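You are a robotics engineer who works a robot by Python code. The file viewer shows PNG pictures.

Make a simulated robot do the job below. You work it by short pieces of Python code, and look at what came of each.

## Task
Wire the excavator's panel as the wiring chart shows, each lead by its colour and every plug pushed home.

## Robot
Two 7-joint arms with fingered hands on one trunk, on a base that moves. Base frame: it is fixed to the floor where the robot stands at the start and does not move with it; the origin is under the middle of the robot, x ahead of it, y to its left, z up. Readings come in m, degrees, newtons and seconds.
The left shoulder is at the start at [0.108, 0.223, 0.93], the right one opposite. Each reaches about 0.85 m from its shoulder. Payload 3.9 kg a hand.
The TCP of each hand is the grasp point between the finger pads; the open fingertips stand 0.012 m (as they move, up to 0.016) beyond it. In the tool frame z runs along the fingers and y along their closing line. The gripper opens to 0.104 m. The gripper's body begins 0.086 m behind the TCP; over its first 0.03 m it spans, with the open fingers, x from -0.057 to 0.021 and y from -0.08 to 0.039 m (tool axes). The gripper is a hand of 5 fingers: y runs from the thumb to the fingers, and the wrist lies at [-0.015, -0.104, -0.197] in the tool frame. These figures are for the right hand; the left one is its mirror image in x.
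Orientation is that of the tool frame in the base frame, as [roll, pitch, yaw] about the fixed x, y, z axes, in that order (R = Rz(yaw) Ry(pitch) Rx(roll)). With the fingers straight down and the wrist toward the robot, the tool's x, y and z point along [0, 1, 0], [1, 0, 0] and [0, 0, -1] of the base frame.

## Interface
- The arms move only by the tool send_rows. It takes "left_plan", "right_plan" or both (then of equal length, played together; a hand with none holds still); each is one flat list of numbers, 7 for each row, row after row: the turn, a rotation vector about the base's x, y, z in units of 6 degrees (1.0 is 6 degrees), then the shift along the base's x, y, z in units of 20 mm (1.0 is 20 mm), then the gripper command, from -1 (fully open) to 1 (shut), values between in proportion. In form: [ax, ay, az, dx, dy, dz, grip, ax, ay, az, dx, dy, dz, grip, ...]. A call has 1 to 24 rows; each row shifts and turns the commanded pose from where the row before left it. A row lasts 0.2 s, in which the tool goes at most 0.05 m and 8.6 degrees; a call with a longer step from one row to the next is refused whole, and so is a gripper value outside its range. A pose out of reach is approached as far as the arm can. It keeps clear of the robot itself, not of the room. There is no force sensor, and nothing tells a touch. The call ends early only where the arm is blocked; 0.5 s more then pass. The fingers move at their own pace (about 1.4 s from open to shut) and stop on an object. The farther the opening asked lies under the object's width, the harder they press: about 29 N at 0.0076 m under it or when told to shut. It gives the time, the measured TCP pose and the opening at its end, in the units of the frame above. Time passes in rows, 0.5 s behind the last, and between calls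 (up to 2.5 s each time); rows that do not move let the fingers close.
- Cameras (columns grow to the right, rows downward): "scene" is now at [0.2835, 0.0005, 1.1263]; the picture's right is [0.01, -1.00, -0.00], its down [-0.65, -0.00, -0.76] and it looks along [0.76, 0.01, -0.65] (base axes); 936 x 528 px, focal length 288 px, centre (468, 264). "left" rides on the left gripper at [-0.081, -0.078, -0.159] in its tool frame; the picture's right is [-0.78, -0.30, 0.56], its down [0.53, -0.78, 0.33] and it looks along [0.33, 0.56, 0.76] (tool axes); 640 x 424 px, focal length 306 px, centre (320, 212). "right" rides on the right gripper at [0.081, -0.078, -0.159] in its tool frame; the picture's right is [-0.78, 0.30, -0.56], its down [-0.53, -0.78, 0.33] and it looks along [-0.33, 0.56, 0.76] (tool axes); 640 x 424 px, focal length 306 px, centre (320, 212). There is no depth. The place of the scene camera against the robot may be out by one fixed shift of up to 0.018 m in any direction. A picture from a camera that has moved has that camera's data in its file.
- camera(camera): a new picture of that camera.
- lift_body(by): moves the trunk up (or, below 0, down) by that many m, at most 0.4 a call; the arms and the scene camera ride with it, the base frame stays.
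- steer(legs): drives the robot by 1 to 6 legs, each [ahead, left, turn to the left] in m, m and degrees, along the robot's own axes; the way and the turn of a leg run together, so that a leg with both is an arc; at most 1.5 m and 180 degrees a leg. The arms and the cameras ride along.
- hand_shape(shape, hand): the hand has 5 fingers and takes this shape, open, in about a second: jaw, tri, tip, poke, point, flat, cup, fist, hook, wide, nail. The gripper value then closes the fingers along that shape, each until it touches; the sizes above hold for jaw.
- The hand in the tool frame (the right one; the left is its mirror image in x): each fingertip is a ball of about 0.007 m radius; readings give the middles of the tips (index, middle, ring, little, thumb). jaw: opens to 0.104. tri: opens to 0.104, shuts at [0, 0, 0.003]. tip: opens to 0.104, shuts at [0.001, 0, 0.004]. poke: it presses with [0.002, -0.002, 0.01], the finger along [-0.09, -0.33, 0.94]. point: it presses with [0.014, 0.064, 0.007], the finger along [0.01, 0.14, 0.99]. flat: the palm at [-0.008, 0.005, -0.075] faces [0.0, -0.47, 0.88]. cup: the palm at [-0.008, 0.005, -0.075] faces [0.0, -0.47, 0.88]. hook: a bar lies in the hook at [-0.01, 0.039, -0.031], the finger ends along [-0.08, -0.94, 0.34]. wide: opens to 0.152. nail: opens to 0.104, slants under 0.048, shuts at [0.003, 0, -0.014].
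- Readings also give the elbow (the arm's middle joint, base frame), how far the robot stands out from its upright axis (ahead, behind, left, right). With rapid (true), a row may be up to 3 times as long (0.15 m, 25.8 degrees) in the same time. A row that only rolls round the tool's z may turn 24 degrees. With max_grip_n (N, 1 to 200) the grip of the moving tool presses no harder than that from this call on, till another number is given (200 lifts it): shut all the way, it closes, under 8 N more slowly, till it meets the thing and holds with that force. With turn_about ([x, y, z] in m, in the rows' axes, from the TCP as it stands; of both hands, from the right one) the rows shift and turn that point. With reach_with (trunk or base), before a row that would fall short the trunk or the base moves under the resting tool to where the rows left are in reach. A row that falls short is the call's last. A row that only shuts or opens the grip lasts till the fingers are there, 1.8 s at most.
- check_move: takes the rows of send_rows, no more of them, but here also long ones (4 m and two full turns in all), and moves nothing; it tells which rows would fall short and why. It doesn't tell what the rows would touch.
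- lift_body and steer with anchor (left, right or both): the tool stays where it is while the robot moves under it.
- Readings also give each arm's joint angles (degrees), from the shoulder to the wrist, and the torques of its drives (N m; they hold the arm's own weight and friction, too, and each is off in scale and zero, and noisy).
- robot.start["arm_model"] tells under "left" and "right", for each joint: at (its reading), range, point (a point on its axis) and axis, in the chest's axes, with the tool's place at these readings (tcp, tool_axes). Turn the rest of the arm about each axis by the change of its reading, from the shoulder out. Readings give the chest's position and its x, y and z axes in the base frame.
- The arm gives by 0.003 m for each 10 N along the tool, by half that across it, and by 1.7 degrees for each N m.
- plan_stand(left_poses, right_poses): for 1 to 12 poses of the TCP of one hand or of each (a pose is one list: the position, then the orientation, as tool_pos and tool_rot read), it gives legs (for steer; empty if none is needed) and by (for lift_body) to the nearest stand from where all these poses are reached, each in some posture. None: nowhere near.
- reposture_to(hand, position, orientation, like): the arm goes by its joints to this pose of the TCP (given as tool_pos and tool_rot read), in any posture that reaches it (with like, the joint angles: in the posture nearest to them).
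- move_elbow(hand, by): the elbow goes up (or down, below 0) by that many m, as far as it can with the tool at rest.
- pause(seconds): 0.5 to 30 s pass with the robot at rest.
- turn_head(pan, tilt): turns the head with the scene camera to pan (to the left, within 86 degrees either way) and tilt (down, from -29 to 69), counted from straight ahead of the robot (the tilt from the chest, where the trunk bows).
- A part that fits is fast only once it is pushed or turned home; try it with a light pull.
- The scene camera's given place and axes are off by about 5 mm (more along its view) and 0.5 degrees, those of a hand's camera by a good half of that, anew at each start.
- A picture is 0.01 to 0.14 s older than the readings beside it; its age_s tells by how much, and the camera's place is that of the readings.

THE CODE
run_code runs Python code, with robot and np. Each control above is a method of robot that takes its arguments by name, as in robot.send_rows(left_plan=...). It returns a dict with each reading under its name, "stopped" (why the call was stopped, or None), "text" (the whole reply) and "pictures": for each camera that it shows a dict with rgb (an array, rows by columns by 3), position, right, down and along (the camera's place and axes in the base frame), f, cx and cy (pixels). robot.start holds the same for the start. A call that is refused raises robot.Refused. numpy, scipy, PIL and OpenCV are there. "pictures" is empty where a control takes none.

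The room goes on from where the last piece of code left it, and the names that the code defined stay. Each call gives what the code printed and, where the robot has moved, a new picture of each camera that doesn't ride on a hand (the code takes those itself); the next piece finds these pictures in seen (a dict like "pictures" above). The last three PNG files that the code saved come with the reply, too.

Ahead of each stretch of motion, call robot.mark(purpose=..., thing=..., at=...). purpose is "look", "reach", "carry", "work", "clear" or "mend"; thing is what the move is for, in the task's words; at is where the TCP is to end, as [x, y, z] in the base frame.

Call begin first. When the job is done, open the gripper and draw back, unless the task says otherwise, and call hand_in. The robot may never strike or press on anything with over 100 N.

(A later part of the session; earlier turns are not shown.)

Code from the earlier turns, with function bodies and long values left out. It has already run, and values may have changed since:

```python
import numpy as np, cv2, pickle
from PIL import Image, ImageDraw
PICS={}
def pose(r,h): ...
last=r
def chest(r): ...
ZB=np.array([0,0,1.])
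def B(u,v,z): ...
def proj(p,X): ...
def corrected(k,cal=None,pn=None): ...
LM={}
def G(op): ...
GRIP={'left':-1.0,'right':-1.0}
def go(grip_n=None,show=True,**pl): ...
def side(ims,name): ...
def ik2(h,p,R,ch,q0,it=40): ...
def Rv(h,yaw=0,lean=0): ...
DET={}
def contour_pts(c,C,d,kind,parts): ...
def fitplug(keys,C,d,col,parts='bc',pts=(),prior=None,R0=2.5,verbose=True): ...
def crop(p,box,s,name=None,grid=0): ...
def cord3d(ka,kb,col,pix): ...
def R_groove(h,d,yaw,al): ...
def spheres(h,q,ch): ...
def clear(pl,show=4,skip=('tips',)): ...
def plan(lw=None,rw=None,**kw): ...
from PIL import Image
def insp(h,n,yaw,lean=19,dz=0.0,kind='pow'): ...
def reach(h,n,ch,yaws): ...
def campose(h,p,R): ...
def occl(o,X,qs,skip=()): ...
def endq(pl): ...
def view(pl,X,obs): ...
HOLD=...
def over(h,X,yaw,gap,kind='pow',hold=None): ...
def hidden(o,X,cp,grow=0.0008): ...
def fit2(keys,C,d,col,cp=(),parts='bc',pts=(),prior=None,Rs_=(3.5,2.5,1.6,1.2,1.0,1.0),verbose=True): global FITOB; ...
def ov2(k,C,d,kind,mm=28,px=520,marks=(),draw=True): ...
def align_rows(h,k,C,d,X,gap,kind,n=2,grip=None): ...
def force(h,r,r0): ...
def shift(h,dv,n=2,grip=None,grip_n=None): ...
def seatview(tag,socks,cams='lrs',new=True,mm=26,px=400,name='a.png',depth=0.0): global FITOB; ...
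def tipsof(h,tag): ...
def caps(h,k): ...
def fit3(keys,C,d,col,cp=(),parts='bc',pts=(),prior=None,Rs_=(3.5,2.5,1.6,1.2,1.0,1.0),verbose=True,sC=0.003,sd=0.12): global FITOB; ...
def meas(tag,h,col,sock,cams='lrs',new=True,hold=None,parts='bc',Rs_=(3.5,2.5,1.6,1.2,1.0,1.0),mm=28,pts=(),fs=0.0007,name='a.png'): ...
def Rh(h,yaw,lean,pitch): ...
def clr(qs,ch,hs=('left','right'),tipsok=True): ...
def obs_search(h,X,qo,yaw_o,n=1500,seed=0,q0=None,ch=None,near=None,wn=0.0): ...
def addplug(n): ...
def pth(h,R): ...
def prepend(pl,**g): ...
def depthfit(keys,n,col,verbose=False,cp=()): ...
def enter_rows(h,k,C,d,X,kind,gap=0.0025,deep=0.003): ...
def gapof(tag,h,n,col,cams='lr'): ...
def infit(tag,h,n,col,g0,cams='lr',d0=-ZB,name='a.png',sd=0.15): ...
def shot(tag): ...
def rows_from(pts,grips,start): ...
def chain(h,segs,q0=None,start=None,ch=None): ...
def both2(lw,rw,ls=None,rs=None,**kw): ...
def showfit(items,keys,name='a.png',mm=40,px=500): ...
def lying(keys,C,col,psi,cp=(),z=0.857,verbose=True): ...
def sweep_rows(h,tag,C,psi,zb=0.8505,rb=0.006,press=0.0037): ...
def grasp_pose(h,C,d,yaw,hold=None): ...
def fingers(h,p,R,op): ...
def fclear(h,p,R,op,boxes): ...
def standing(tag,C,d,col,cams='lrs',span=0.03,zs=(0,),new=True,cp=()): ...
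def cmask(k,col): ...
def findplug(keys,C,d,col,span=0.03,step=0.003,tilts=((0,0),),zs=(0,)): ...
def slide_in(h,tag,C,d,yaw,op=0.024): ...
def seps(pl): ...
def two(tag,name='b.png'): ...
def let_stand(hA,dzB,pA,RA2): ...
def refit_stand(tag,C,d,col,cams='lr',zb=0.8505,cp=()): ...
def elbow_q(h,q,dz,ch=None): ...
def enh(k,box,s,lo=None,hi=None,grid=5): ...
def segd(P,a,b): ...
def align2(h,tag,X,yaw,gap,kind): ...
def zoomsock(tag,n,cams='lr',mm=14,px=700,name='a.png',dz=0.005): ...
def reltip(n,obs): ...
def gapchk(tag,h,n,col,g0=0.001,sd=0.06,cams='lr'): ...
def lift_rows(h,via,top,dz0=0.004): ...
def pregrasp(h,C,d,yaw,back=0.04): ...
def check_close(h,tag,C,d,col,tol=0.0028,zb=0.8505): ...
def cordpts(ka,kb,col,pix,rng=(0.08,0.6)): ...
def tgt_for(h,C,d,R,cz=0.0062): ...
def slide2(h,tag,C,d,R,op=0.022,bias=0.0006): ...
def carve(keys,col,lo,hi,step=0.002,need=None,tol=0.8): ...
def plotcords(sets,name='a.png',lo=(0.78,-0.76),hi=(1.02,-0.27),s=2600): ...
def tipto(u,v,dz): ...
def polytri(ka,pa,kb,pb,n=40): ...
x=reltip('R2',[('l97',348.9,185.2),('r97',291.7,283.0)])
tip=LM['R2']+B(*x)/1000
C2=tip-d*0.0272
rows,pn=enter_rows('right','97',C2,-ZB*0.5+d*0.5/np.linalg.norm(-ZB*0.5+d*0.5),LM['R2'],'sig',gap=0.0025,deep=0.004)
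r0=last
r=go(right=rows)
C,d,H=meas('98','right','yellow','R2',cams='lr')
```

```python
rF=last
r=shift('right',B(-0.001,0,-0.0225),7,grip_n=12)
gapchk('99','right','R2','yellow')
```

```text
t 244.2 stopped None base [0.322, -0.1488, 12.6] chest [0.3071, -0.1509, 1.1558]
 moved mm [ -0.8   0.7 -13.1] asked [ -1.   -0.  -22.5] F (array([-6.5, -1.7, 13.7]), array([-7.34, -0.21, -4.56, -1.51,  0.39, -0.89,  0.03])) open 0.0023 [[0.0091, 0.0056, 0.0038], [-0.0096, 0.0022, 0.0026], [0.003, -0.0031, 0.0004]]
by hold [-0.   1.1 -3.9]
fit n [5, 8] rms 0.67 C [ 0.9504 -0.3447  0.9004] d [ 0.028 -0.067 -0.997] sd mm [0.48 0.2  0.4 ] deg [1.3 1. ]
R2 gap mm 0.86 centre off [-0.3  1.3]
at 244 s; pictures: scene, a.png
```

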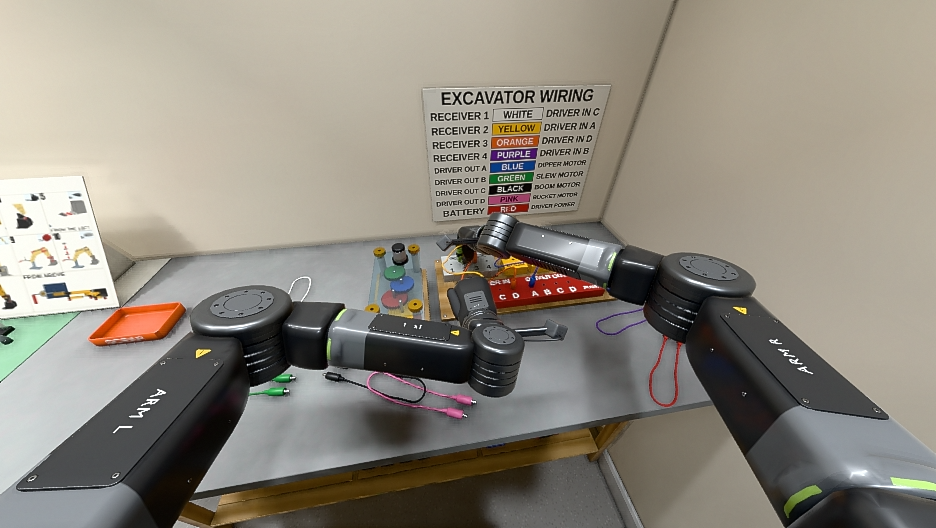

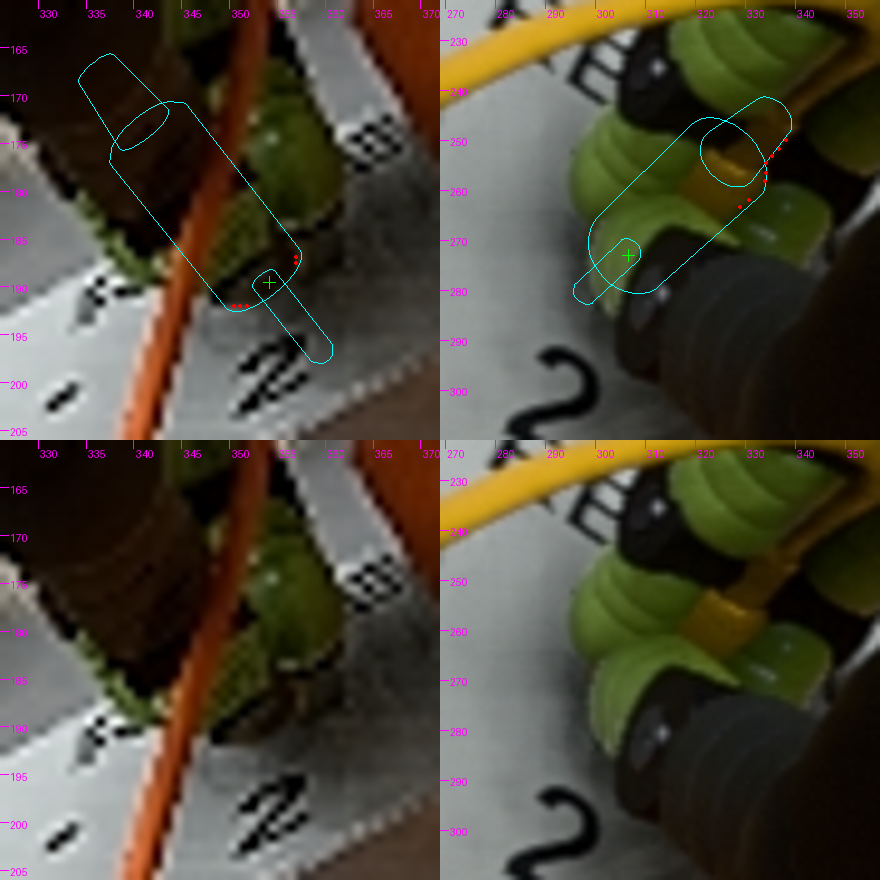

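```python
c=corrected('l99'); X=LM['R2']
box=(340,176,368,200); s=30
im=enh('l99',box,s); dr=ImageDraw.Draw(im); th=np.arange(49)*np.pi/24
dr.line([tuple((p-box[:2])*s) for p in proj(c,X+0.006*np.stack([np.cos(th),np.sin(th),0*th],1))],fill=(0,255,0))
a=PICS['l99']['rgb'][176:200,340:368].astype(float); a=(np.clip(a/110,0,1)**0.6*255).astype(np.uint8)
im2=Image.fromarray(a).resize((28*30,24*30),Image.BICUBIC)
side([im,im2],'a.png')
```

```text
at 244 s; pictures: a.png
```

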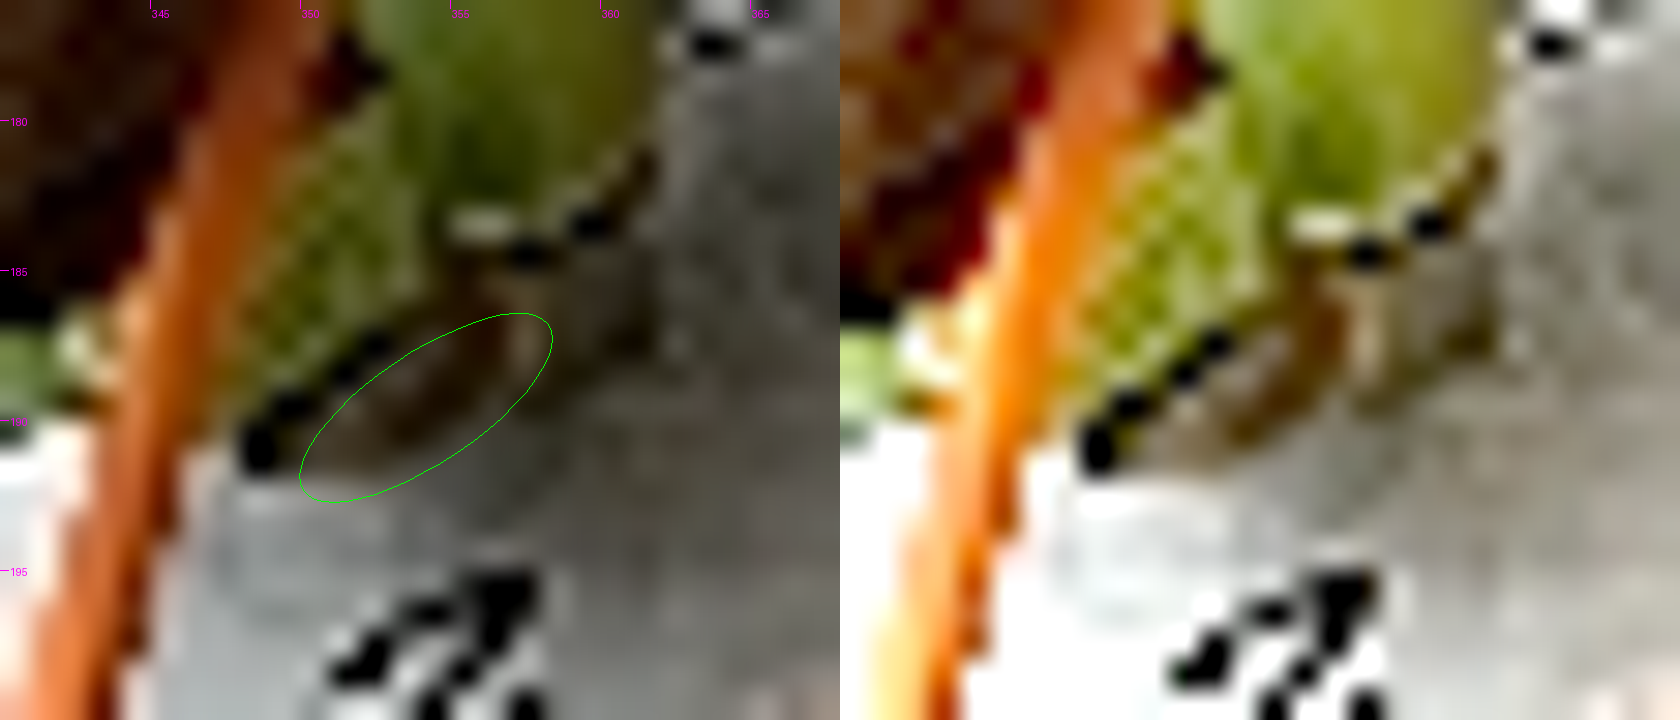

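```python
r=shift('right',B(-0.0015,-0.0007,-0.0045),3,grip_n=13); print(force('right',r,rF))
gapchk('100','right','R2','yellow')
def foot(k,n,name='b.png',mm=17,top=110):
    c=corrected(k); X=LM[n]; u,v=proj(c,X); half=int(mm*1e-3*c['f']/((X-c['position'])@c['along'])); box=(int(u)-half,int(v)-half,int(u)+half,int(v)+half); s=700/(2*half)
    a=PICS[k]['rgb'][box[1]:box[3],box[0]:box[2]].astype(float); a=(np.clip(a/top,0,1)**0.6*255).astype(np.uint8)
    im2=Image.fromarray(a).resize((700,700),Image.BICUBIC); im=im2.copy(); dr=ImageDraw.Draw(im); th=np.arange(49)*np.pi/24; rb=0.006 if n[0] in 'RI' else 0.0066
    dr.line([tuple((p-box[:2])*s) for p in proj(c,X+rb*np.stack([np.cos(th),np.sin(th),0*th],1))],fill=(0,255,0))
    side([im,im2],name)
foot('l100','R2')
```

```text
t 244.9 stopped None base [0.322, -0.1488, 12.6] chest [0.3069, -0.151, 1.1559]
 moved mm [-1.7 -1.7 -1.3] asked [-1.5 -0.7 -4.5] F (array([2.2, 0.9, 3.3]), array([-2.95,  0.68, -1.34,  0.05,  0.46, -0.32, -0.06])) open 0.0004 [[0.0091, 0.0056, 0.0038], [-0.0096, 0.0022, 0.0026], [0.0025, -0.002, 0.0004]]
(array([-4.3, -0.8, 17. ]), array([-10.29,   0.47,  -5.9 ,  -1.46,   0.85,  -1.21,  -0.03]))
by hold [-1.6  0.6 -4.4]
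fit n [3, 5] rms 0.37 C [ 0.9509 -0.3457  0.8991] d [-0.011 -0.015 -1.   ] sd mm [0.86 0.26 0.46] deg [3.  1.5]
R2 gap mm -0.42 centre off [0.2 0.4]
at 245 s; pictures: scene, a.png, b.png
```

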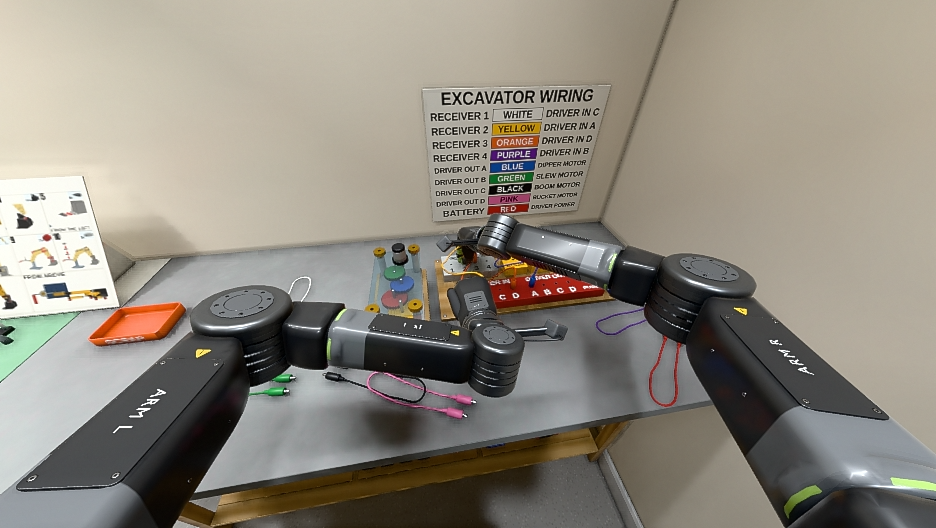

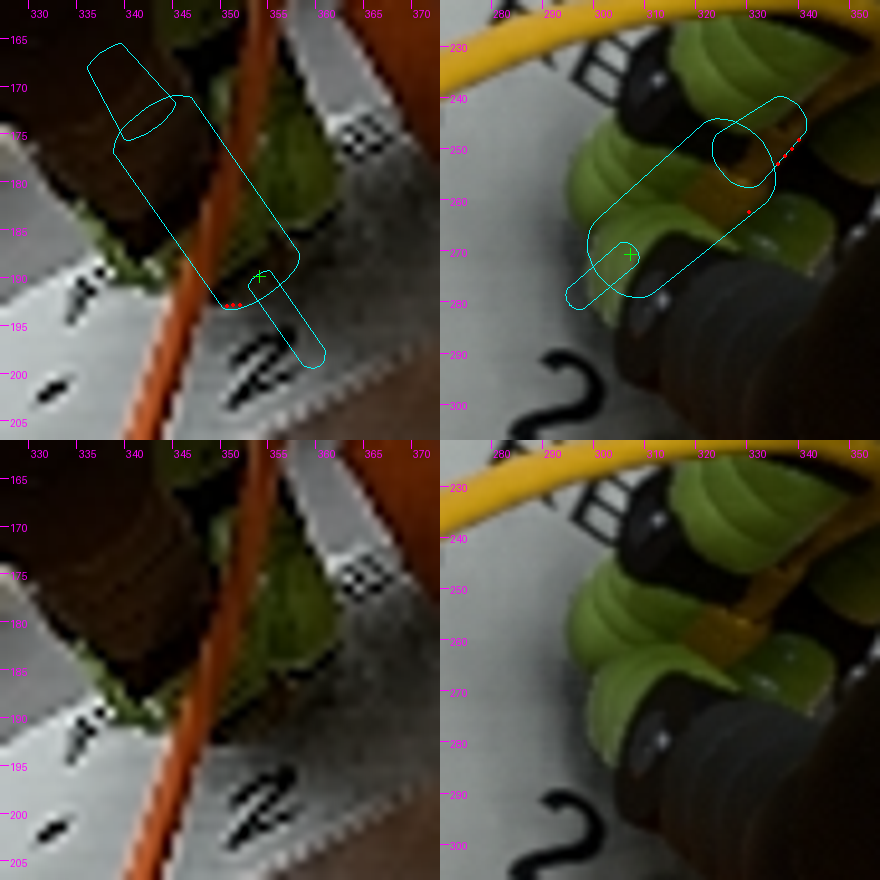

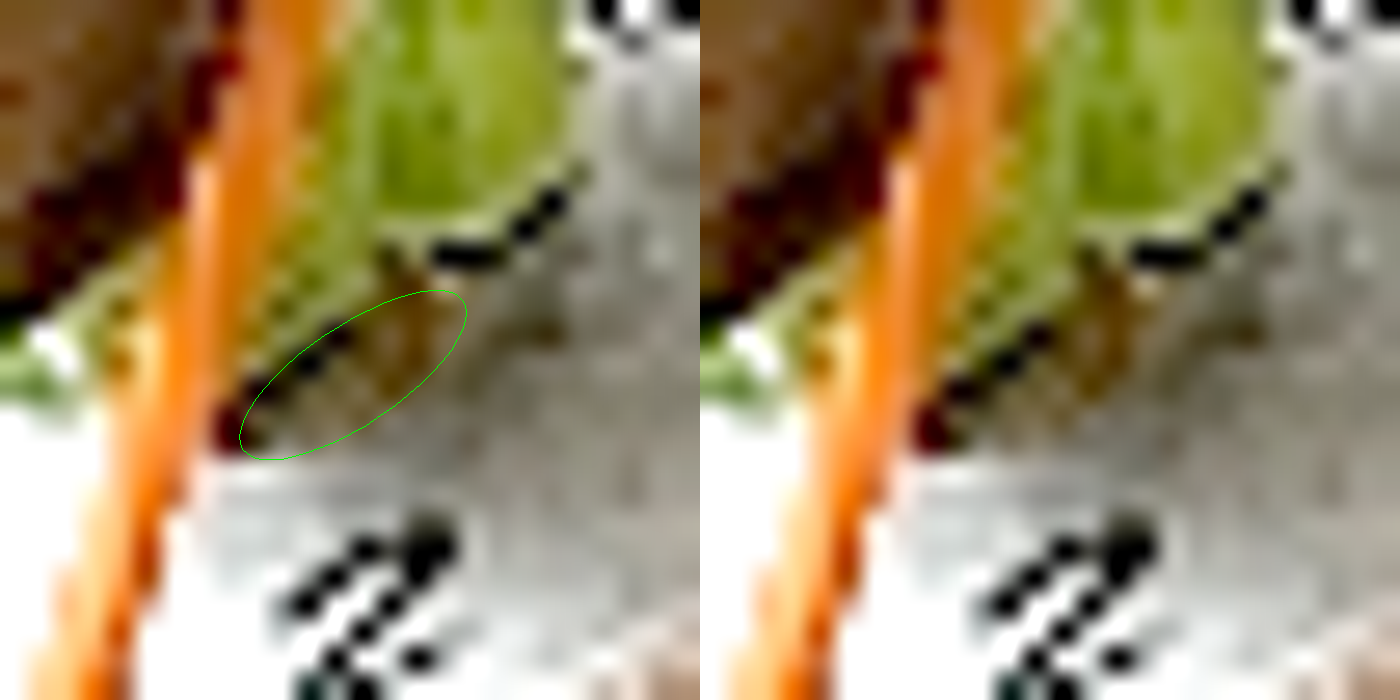

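```python
r=shift('right',B(0.0,0,0.016),4); print(force('right',r,rF))
gapchk('101','right','R2','yellow'); foot('l101','R2')
```

```text
t 245.9 stopped None base [0.322, -0.1487, 12.6] chest [0.3091, -0.1509, 1.1571]
 moved mm [-0.3  0.8  1.4] asked [ 0.  0. 16.] F (array([  2.4,   2.4, -19.3]), array([12.29,  0.81,  6.87,  0.45, -1.21,  1.28,  0.06])) open 0.0005 [[0.0091, 0.0056, 0.0038], [-0.0096, 0.0022, 0.0026], [0.0025, -0.002, 0.0004]]
(array([-1.8,  1.6, -2.3]), array([ 2.  ,  1.28,  0.97, -1.01, -0.36,  0.07,  0.03]))
by hold [-2.7 -0.2 -3.5]
fit n [4, 5] rms 0.68 C [ 0.9504 -0.3458  0.8996] d [ 0.012  0.009 -1.   ] sd mm [0.85 0.24 0.47] deg [3.1 1.4]
R2 gap mm 0.08 centre off [-0.2  0.2]
at 246 s; pictures: scene, a.png, b.png
```

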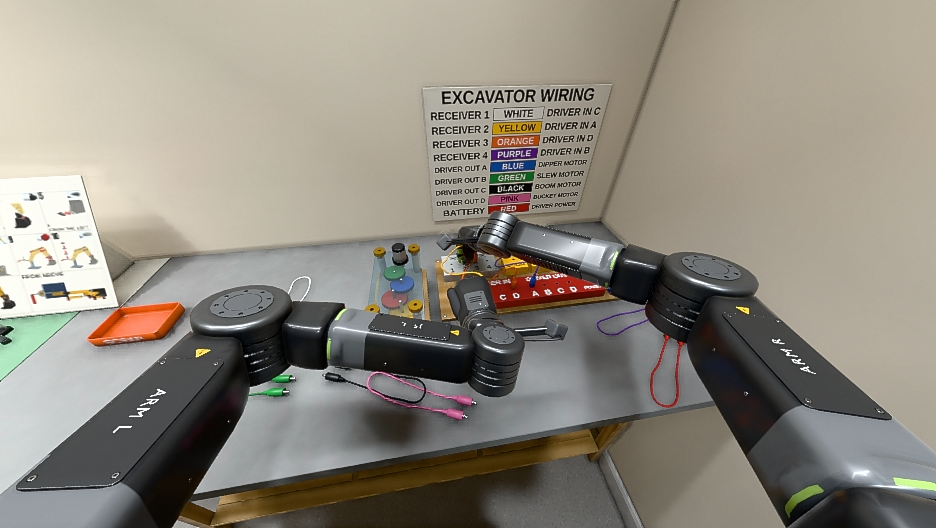

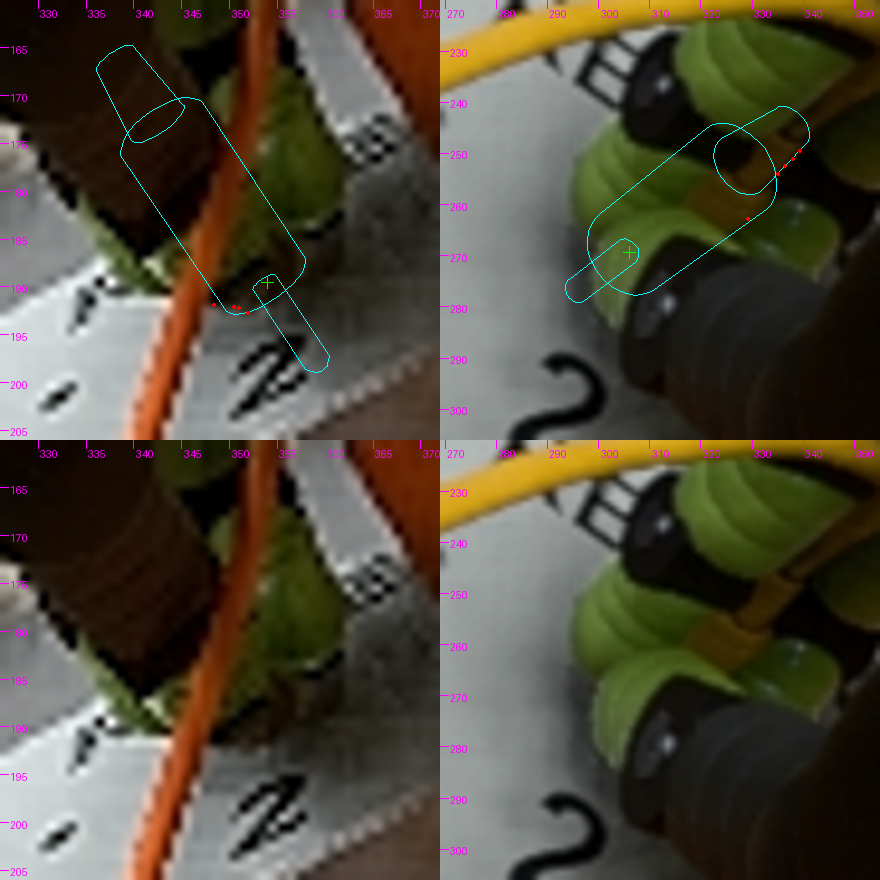

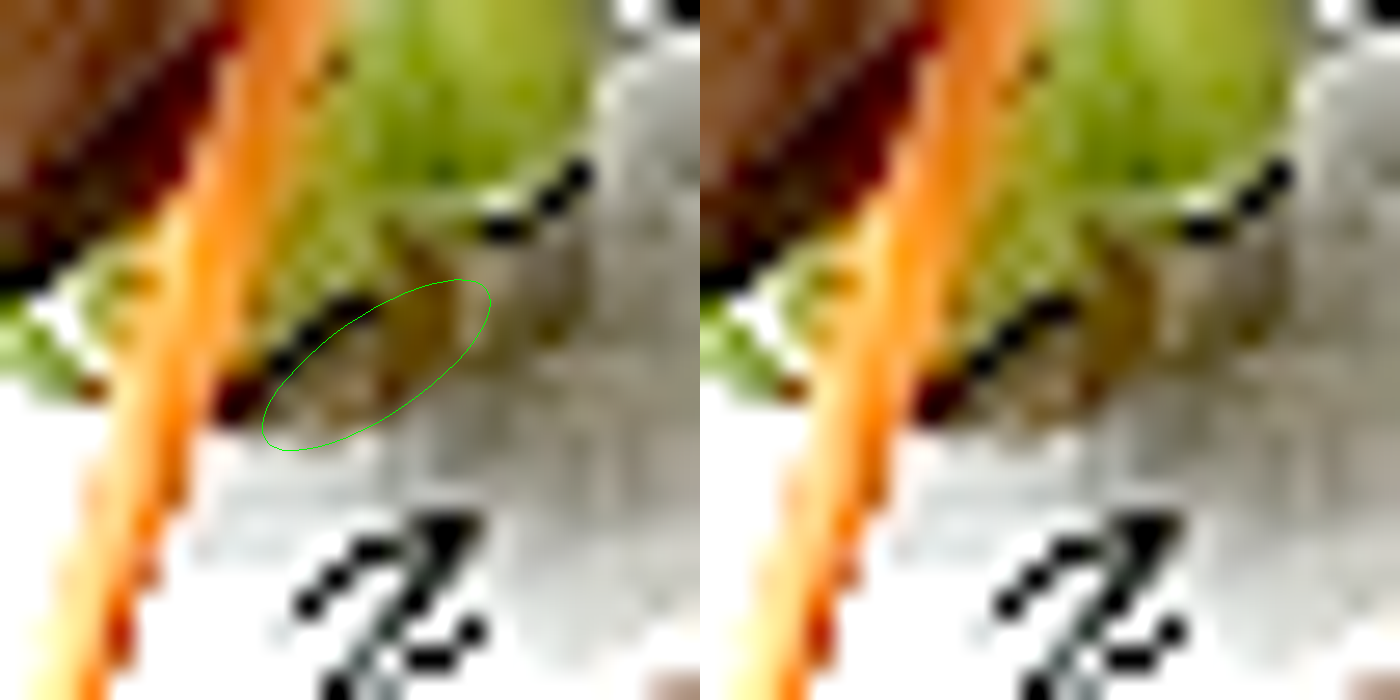

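```python
addplug('R2')
pR,RR=pose(last,'right'); pL,RL=pose(last,'left')
g0=GRIP['right']; GRIP['right']=G(0.028)
Z0=0.8866
hov=B(.838,-.397,Z0+0.07); Rg=Rv('right',0,10)
Lw=(B(.722,-.33,.915),Rh('left',4,5,32))
pl=both2([Lw],[(pR+B(-0.002,-0.003,0.035),RR),(pR+B(-0.02,-0.012,0.08),RR),(B(.87,-.39,Z0+0.09),Rg),(hov,Rg)],vmax=0.022)
seps(pl)
GRIP['right']=g0
ch=chest(last); qs=endq(pl)
for nm,(pp,Rp) in dict(low=(B(.838,-.397,Z0+0.014),Rg),up=(B(.88,-.41,Z0+0.11),Rv('right',-15,10)),rel=(B(.915,-.48,Z0+0.095),Rv('right',-25,10))).items():
    q,e,_=ik2('right',pp,Rp,ch,qs['right']); cl=clr({'left':qs['left'],'right':q},ch,('right',)); print(nm,q.round(),round(e,4),{k:round(float(v),3) for k,v in cl.items() if v<0.06})
for yaw in (-20,-10,0,10):
    pp,Rp=over('left',LM['IA'],yaw,0.007,'sig'); q,e,_=ik2('left',pp,Rp,ch,qs['left']); 
    q2,_,_=ik2('right',B(.915,-.55,Z0+0.095),Rv('right',0,10),ch,qs['right'])
    cl=clr({'left':q,'right':q2},ch,('left',)); print(yaw,q.round(),round(e,4),{k:round(float(v),3) for k,v in cl.items() if v<0.06})
```

```text
left 10 q [  78.    6. -102.  111.    6. -108.  109.] elbow end [ 0.62 -0.03  1.07] minV -0.028 minZ 1.068 wrist [ 0.53 -0.31  1.03] err 0.0 margin 7.0
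right 10 q [ 89.  37. -86.  93.  62. -63.  60.] elbow end [ 0.52 -0.67  1.14] minV -0.666 minZ 1.109 wrist [ 0.73 -0.45  1.15] err 0.0 margin 44.0
[(-0.014, 'r:pR2', 0, 'tips'), (0.004, 'r:pR3', 1, 'tips'), (0.024, 'l:gear', 9, 'little'), (0.028, 'arms', 0, ('mcp', 'wrist')), (0.035, 'r:pID', 9, 'tips')]
sep [0.18, 0.19, 0.19, 0.19, 0.19, 0.18, 0.17, 0.16, 0.15, 0.14]
zL [0.93, 0.93, 0.92, 0.92, 0.92, 0.92, 0.92, 0.92, 0.92, 0.92]
zR [0.91, 0.93, 0.96, 0.98, 0.98, 0.98, 0.98, 0.97, 0.96, 0.96]
low [ 84.  37. -88.  91.  57. -57.  61.] 0.0 {'arms': 0.048, 'rbench': 0.029, 'rpanel': -0.006, 'rpOA': 0.025, 'rpR3': 0.05, 'rpID': -0.008}
up [ 94.  31. -85.  82.  60. -71.  69.] 0.0001 {}
rel [ 92.  32. -85.  72.  59. -69.  69.] 0.0 {}
-20 [ 90.  17. -94.  79.  67. -48.  62.] 0.0 {'lgear': 0.021, 'lgearmotor': 0.059, 'lbench': 0.055, 'lpanel': 0.02, 'lpR3': 0.057, 'lpR2': 0.054}
-10 [ 85.  16. -88.  82.  55. -57.  76.] 0.0 {'lgear': 0.023, 'lbench': 0.055, 'lpanel': 0.02, 'lpR3': 0.059, 'lpR2': 0.055}
0 [ 82.  14. -83.  84.  46. -67.  87.] 0.0 {'lgear': 0.022, 'lbench': 0.055, 'lpanel': 0.02, 'lpR2': 0.057}
10 [ 80.  11. -80.  84.  39. -76.  95.] 0.0 {'lgear': 0.021, 'lbench': 0.055, 'lpanel': 0.02, 'lpR2': 0.06}
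at 246 s; pictures: none, as the robot has not moved
```

```python
GRIP['right']=G(0.028)
hov=B(.838,-.392,Z0+0.065); Rg=Rv('right',0,0)
Lw=(B(.732,-.328,.918),Rh('left',3,5,28))
pl=both2([Lw],[(pR+B(-0.002,-0.002,0.035),RR),(pR+B(-0.02,-0.010,0.08),RR),(B(.87,-.385,Z0+0.092),Rg),(hov,Rg)],vmax=0.022)
pl=prepend(pl)
robot.mark(purpose='clear',thing='yellow plug in RECEIVER 2; then to the orange slack over DRIVER IN A',at=hov.tolist())
r=go(**pl)
seatview('102',['R2'],cams='ls'); two('102')
```

```text
left 10 q [  79.    9.  -99.  111.   10. -104.  107.] elbow end [ 0.62 -0.01  1.07] minV -0.027 minZ 1.074 wrist [ 0.54 -0.3   1.04] err 0.0 margin 11.0
right 10 q [ 92.  32. -89.  92.  57. -70.  61.] elbow end [ 0.54 -0.64  1.15] minV -0.643 minZ 1.109 wrist [ 0.73 -0.41  1.15] err 0.0 margin 44.0
[(-0.014, 'r:pR2', 0, 'tips'), (0.005, 'r:pR3', 1, 'tips'), (0.021, 'l:gear', 9, 'little'), (0.027, 'arms', 0, ('mcp', 'wrist')), (0.037, 'r:pID', 9, 'tips')]
t 249.1 stopped None base [0.322, -0.1488, 12.6] chest [0.3099, -0.1523, 1.1579]
  left [0.7967, -0.0949, 0.9189] [151.8, 4.5, 108.2] open 0.0002 q [78.7, 8.7, -98.3, 110.9, 9.7, -103.8, 106.5] elbow [0.6004, 0.175, 1.075]
  right [0.9184, -0.1249, 0.9531] [180.0, 0.1, 107.3] open 0.0295 q [92.6, 32.2, -90.2, 92.0, 57.6, -69.5, 61.1] elbow [0.7089, -0.4494, 1.1539]
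at 249 s; pictures: scene, a.png, b.png
```

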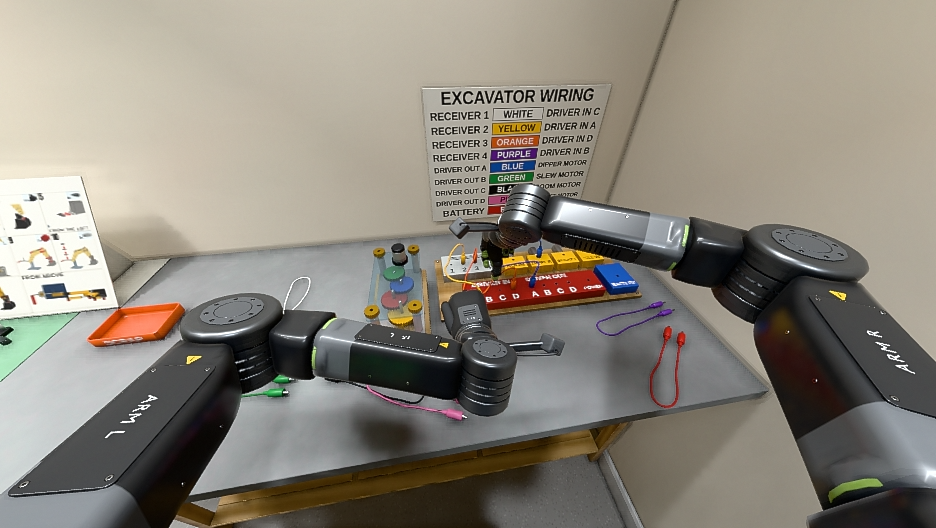

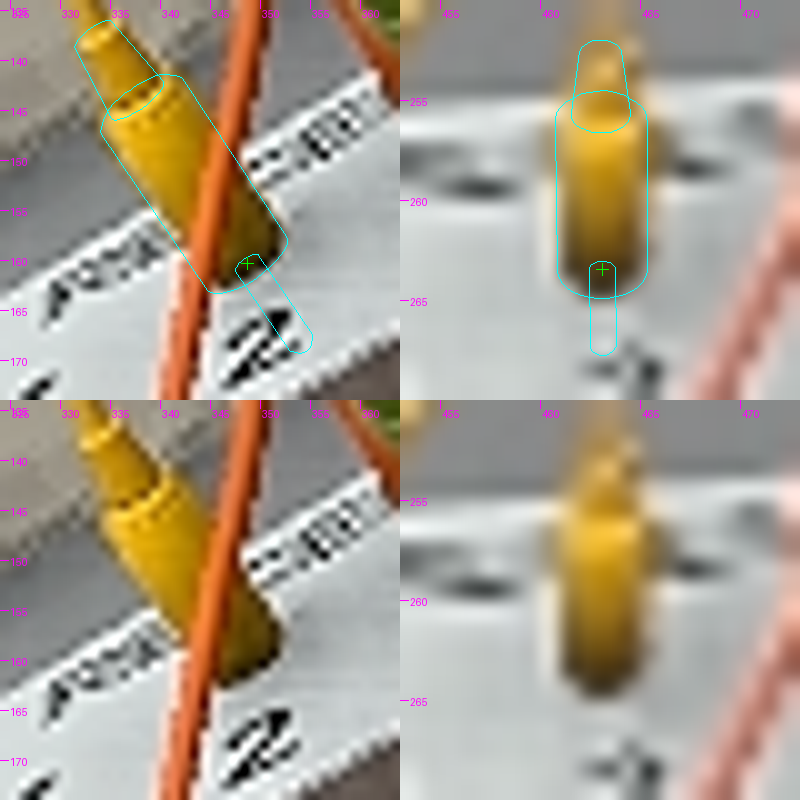

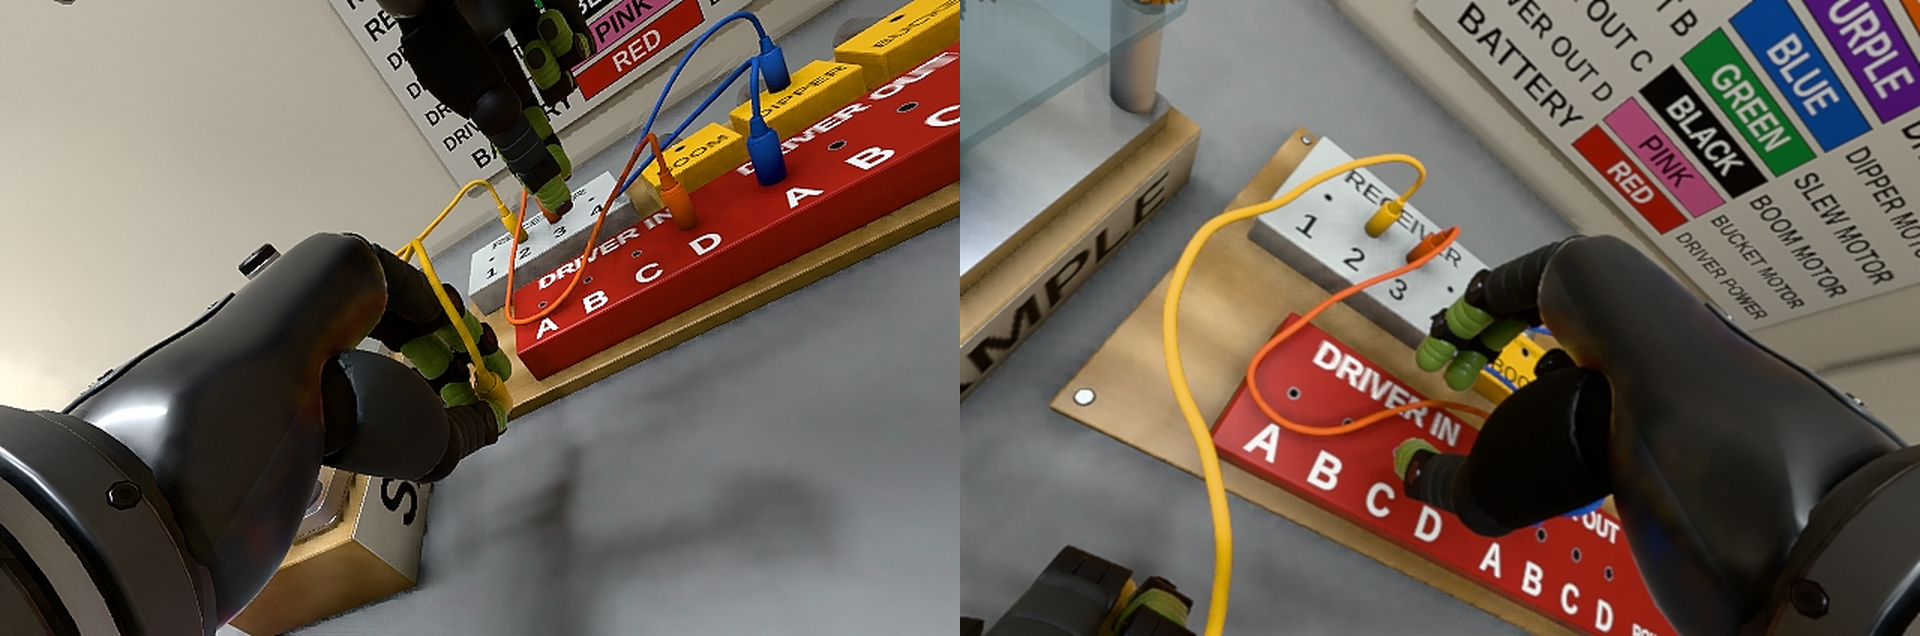

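```python
side([enh('l102',(325,80,465,230),5),enh('r102',(180,190,370,310),5)],'a.png')
```

```text
at 249 s; pictures: a.png
```

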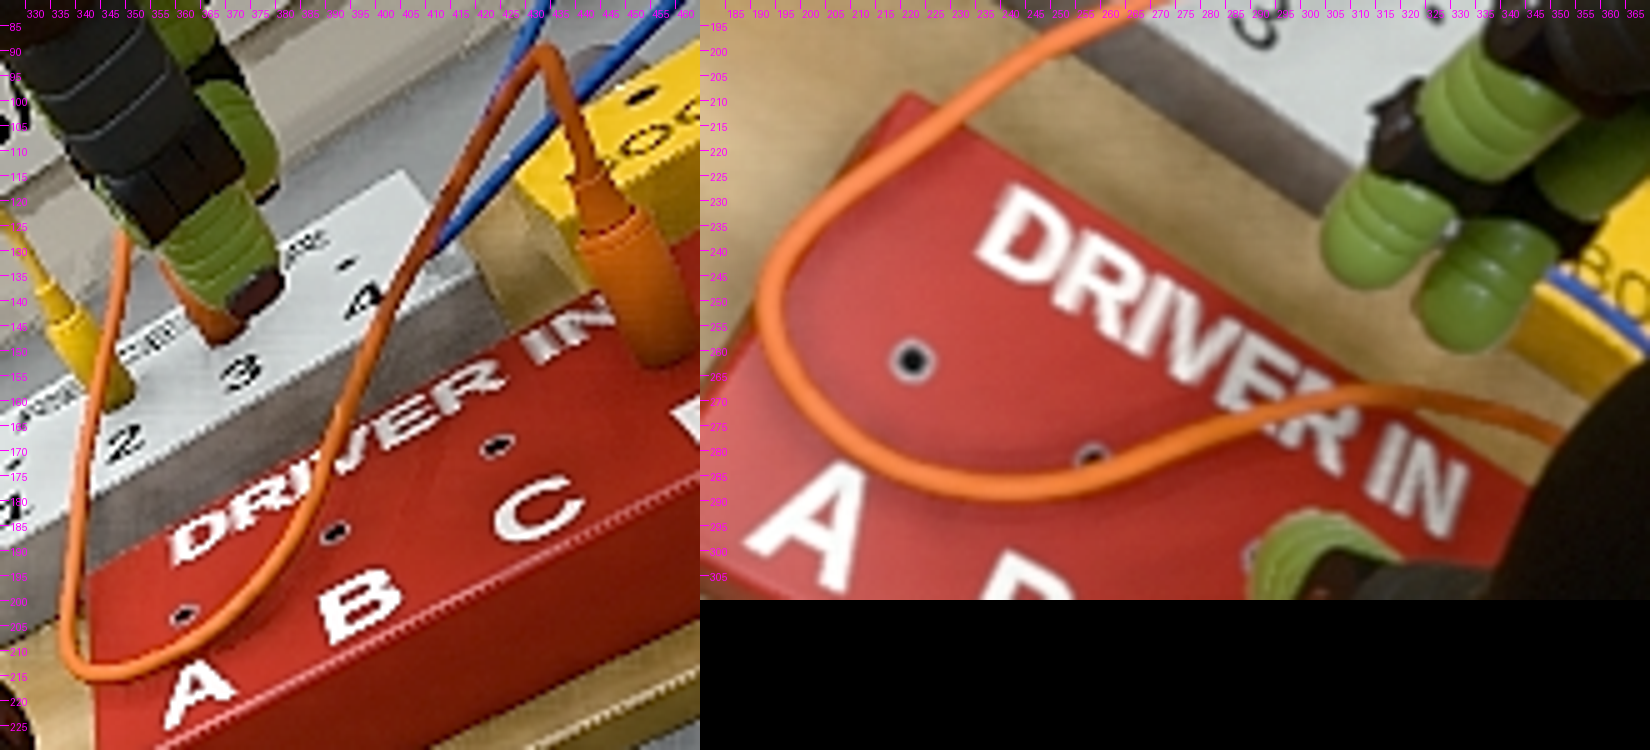

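```python
pl_=[(350,125),(346.5,148),(343.5,162),(341,180),(339,198),(338.6,208),(340.5,213),(346,214.6),(355,212.5),(365,207),(375,198.5),(384,187),(390,174),(396,158),(404,137),(414,118),(424,100),(432,90)]
pr_=[(260,195),(244,204),(225,217),(210,226.5),(199,236),(194,248),(195,259),(201,271),(211,280),(225,285.5),(240,287.5),(255,286),(270,281),(285,275),(300,271),(313,269),(330,271),(350,276)]
polytri('r102',pr_,'l102',pl_)
```

```text
(260, 195) [[0.8897, -0.3483, 0.0227]]
(244, 204) [[0.8788, -0.3421, 0.0169]]
(225, 217) [[0.8644, -0.3357, 0.011], [0.8857, -0.3408, -0.0337]]
(210, 226.5) [[0.8543, -0.3306, 0.006], [0.8659, -0.3331, -0.0219]]
(199, 236) [[0.8455, -0.328, 0.002], [0.8497, -0.3288, -0.0092]]
(194, 248) [[0.836, -0.3294, 0.0026]]
(195, 259) [[0.8273, -0.333, 0.0103], [0.8293, -0.3337, 0.0038]]
(201, 271) [[0.8191, -0.3388, 0.0215], [0.8241, -0.3413, 0.0035]]
(211, 280) [[0.8145, -0.3454, 0.0311], [0.8217, -0.3502, 0.0039]]
(225, 285.5) [[0.813, -0.3524, 0.0403], [0.8227, -0.3605, 0.0043]]
(240, 287.5) [[0.8137, -0.359, 0.0482], [0.8258, -0.3704, 0.0061]]
(255, 286) [[0.8166, -0.3647, 0.0546], [0.8312, -0.3795, 0.0081]]
(270, 281) [[0.8217, -0.3701, 0.0595], [0.8389, -0.3876, 0.011]]
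(285, 275) [[0.8274, -0.3754, 0.0643], [0.8474, -0.3955, 0.0146]]
(300, 271) [[0.8316, -0.3807, 0.0702], [0.8544, -0.404, 0.0191]]
(313, 269) [[0.8591, -0.4114, 0.0241]]
(330, 271) [[0.8617, -0.4223, 0.0313]]
(350, 276) [[0.8626, -0.4354, 0.04]]
at 249 s; pictures: none, as the robot has not moved
```

```python
import time
import scipy
from scipy.optimize import minimize
def floorz(U,V):
    sg=lambda x:1/(1+np.exp(-np.clip(x/0.002,-30,30)))
    box=lambda u0,u1,v0,v1:sg(U-u0)*sg(u1-U)*sg(V-v0)*sg(v1-V)
    return -0.036+0.011*box(.787,1.0,-.77,-.285)+0.025*(box(.797,.876,-.68,-.333)+box(.915,.98,-.435,-.29)+box(.915,.97,-.73,-.45))
def rod_E(X,l,Lg,th0,thp,pin=None,GJ=0.8):
    # X (...,N,3) in metres, bench u,v and height over the socket tops
    e=np.diff(X,axis=-2); n=np.linalg.norm(e,axis=-1); t=e/n[...,None]
    c=(t[...,1:,:]*t[...,:-1,:]).sum(-1); Eb=(np.arccos(np.clip(c,-1,1-1e-12))**2).sum(-1)/(2*l)
    Es=((n-l)**2).sum(-1)*2e4/l; Eg=X[...,2].sum(-1)*l/Lg**3
    Ef=(np.maximum(0,floorz(X[...,0],X[...,1])+0.002-X[...,2])**2).sum(-1)*3e4
    u=np.zeros(X.shape[:-2]+(3,)); u[...,0]=1
    for i in range(t.shape[-2]-1):
        a,b=t[...,i,:],t[...,i+1,:]; u=u-(a+b)*((u*b).sum(-1)/(1+(a*b).sum(-1)))[...,None]
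    th=np.arctan2(u[...,1],u[...,0]); th=thp+(th-thp+np.pi)%(2*np.pi)-np.pi
    E=Eb+Es+Eg+Ef+GJ*(th-th0)**2/(2*l*t.shape[-2])
    if pin is not None:
        i,P,T=pin; E=E+((X[...,i,:]+X[...,i+1,:])/2-P).__pow__(2).sum(-1)*5e5
        if T is not None: E=E+((t[...,i,:]-T)**2).sum(-1)*40
    return E,th
def rod_min(X,l,Lg,th0,thp,pin=None,it=400):
    X=X.copy(); m=len(X)-4; I=np.eye(3*m).reshape(3*m,m,3)*1e-6
    def f(x):
        Y=np.repeat(X[None],6*m+1,0); Y[:,2:-2]=x.reshape(m,3)/100; Y[1:3*m+1,2:-2]+=I; Y[3*m+1:,2:-2]-=I
        E,_=rod_E(Y,l,Lg,th0,thp,pin); return E[0],(E[1:3*m+1]-E[3*m+1:])/2e-6/100
    o=minimize(f,X[2:-2].ravel()*100,jac=True,method='L-BFGS-B',options=dict(maxiter=it,maxcor=30)); X[2:-2]=o.x.reshape(m,3)/100
    E,th=rod_E(X,l,Lg,th0,thp,pin); return X,float(E),float(th)
obsO=np.array([[.8361,-.4479,.026],[.8361,-.4479,.036],[.839,-.447,.049],[.852,-.443,.051],[.8626,-.4354,.04],[.8617,-.4223,.0313],[.8591,-.4114,.0241],[.8474,-.3955,.0146],[.8312,-.3795,.0081],[.8227,-.3605,.0043],[.8241,-.3413,.0035],[.836,-.3294,.0026],[.8543,-.3306,.006],[.8788,-.3421,.0169],[.8897,-.3483,.0227],[.915,-.362,.043],[.935,-.372,.055],[.948,-.377,.05],[.9501,-.378,.036],[.9501,-.378,.026]])
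s=np.r_[0,np.cumsum(np.linalg.norm(np.diff(obsO,axis=0),axis=1))]; print(s[-1]-0.02)
def resamp(P,N):
    s=np.r_[0,np.cumsum(np.linalg.norm(np.diff(P,axis=0),axis=1))]; t=np.linspace(0,s[-1],N); X=np.stack([np.interp(t,s,P[:,i]) for i in range(3)],1); l=s[-1]/(N-1)
    X[1]=X[0]+[0,0,l]; X[-2]=X[-1]+[0,0,l]; return X,l
X0,l=resamp(obsO,33); _,thm=rod_E(X0,l,0.05,0,0); print(l,np.degrees(thm))
t0=time.time()
for Lg in (0.03,0.04,0.05):
    for dth in (0,-1.5,1.5):
        X,E,th=rod_min(X0,l,Lg,thm+dth,thm); D=np.linalg.norm(X[:,None]-obsO[None],axis=2).min(0)
        print(Lg,dth,round(E,1),round(np.degrees(th)),'rms',(np.sqrt((D[4:15]**2).mean())*1000).round(1),'apex',X[:,2].max().round(3),'mid',X[16].round(3))
print(time.time()-t0)
```

```text
0.32732184671888725
0.010853807709965227 114.57133915062809
0.03 0 293.4 212 rms 28.5 apex 0.042 mid [ 0.849 -0.313 -0.03 ]
0.03 -1.5 301.3 196 rms 28.1 apex 0.042 mid [ 0.85  -0.313 -0.03 ]
0.03 1.5 289.6 230 rms 28.7 apex 0.042 mid [ 0.849 -0.314 -0.03 ]
0.04 0 226.1 184 rms 28.8 apex 0.047 mid [ 0.859 -0.32  -0.024]
0.04 -1.5 232.0 152 rms 28.1 apex 0.047 mid [ 0.867 -0.319 -0.024]
0.04 1.5 224.1 198 rms 29.3 apex 0.047 mid [ 0.858 -0.321 -0.024]
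0.05 0 180.0 152 rms 28.2 apex 0.051 mid [ 0.871 -0.321 -0.016]
0.05 -1.5 183.8 121 rms 27.4 apex 0.051 mid [ 0.879 -0.32  -0.015]
0.05 1.5 179.0 195 rms 28.9 apex 0.051 mid [ 0.857 -0.322 -0.015]
13.940473318099976
at 249 s; pictures: none, as the robot has not moved
```

```python
def dens(X): 
    t=np.linspace(0,len(X)-1,300); return np.stack([np.interp(t,np.arange(len(X)),X[:,i]) for i in range(3)],1)
res={}
for Lg in (0.05,0.06,0.07):
    for dth in (-6,-4.5,-3,0):
        X,E,th=rod_min(X0,l,Lg,thm+dth,thm,it=700); D=np.linalg.norm(dens(X)[:,None]-obsO[None],axis=2).min(0); res[Lg,dth]=X
        print(Lg,dth,round(E,1),round(np.degrees(th)),'rms',(np.sqrt((D[4:15]**2).mean())*1000).round(1),'apex',X[:,2].max().round(3),'mid',X[16].round(3),'q',X[7].round(3),X[25].round(3))
```

```text
0.05 -6 192.7 -65 rms 60.1 apex 0.053 mid [ 0.905 -0.364 -0.027] q [ 0.886 -0.434  0.028] [ 0.936 -0.326  0.037]
0.05 -4.5 185.2 -65 rms 60.3 apex 0.053 mid [ 0.905 -0.366 -0.027] q [ 0.886 -0.434  0.03 ] [ 0.933 -0.327  0.037]
0.05 -3 181.7 6 rms 48.4 apex 0.053 mid [ 0.896 -0.341 -0.027] q [ 0.873 -0.411  0.029] [ 0.939 -0.324  0.039]
0.05 0 180.0 152 rms 28.0 apex 0.051 mid [ 0.871 -0.321 -0.016] q [ 0.836 -0.391  0.037] [ 0.939 -0.325  0.033]
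0.06 -6 170.0 -65 rms 61.2 apex 0.056 mid [ 0.91  -0.364 -0.022] q [ 0.888 -0.433  0.036] [ 0.935 -0.327  0.043]
0.06 -4.5 162.4 -50 rms 60.1 apex 0.056 mid [ 0.908 -0.36  -0.023] q [ 0.885 -0.427  0.036] [ 0.935 -0.327  0.044]
0.06 -3 157.7 26 rms 43.6 apex 0.056 mid [ 0.899 -0.336 -0.02 ] q [ 0.869 -0.405  0.036] [ 0.944 -0.324  0.046]
0.06 0 150.0 159 rms 28.2 apex 0.056 mid [ 0.868 -0.322 -0.006] q [ 0.834 -0.393  0.043] [ 0.935 -0.326  0.047]
0.07 -6 155.5 -61 rms 61.6 apex 0.06 mid [ 0.913 -0.362 -0.012] q [ 0.887 -0.431  0.044] [ 0.937 -0.328  0.052]
0.07 -4.5 146.1 -29 rms 59.1 apex 0.064 mid [ 0.927 -0.344  0.001] q [ 0.878 -0.412  0.048] [ 0.967 -0.33   0.06 ]
0.07 -3 139.2 65 rms 38.1 apex 0.065 mid [ 0.899 -0.321  0.009] q [ 0.86  -0.399  0.051] [ 0.955 -0.327  0.062]
0.07 0 125.3 197 rms 48.7 apex 0.072 mid [ 0.854 -0.311  0.051] q [ 0.827 -0.398  0.067] [ 0.935 -0.333  0.072]
at 249 s; pictures: none, as the robot has not moved
```

```python
def drawcord(k,X,box,s,colr=(0,255,0)):
    c=corrected(k); im=enh(k,box,s); dr=ImageDraw.Draw(im); P=np.array([B(x[0],x[1],x[2]+Z0) for x in X]); uv=proj(c,P)
    for p in uv: x,y=(p-box[:2])*s; dr.ellipse([x-3,y-3,x+3,y+3],fill=colr)
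    return im
side([drawcord('s102',obsO,(440,235,530,305),10),drawcord('l102',obsO,(325,80,465,230),4.66)],'a.png')
```

```text
at 249 s; pictures: a.png
```

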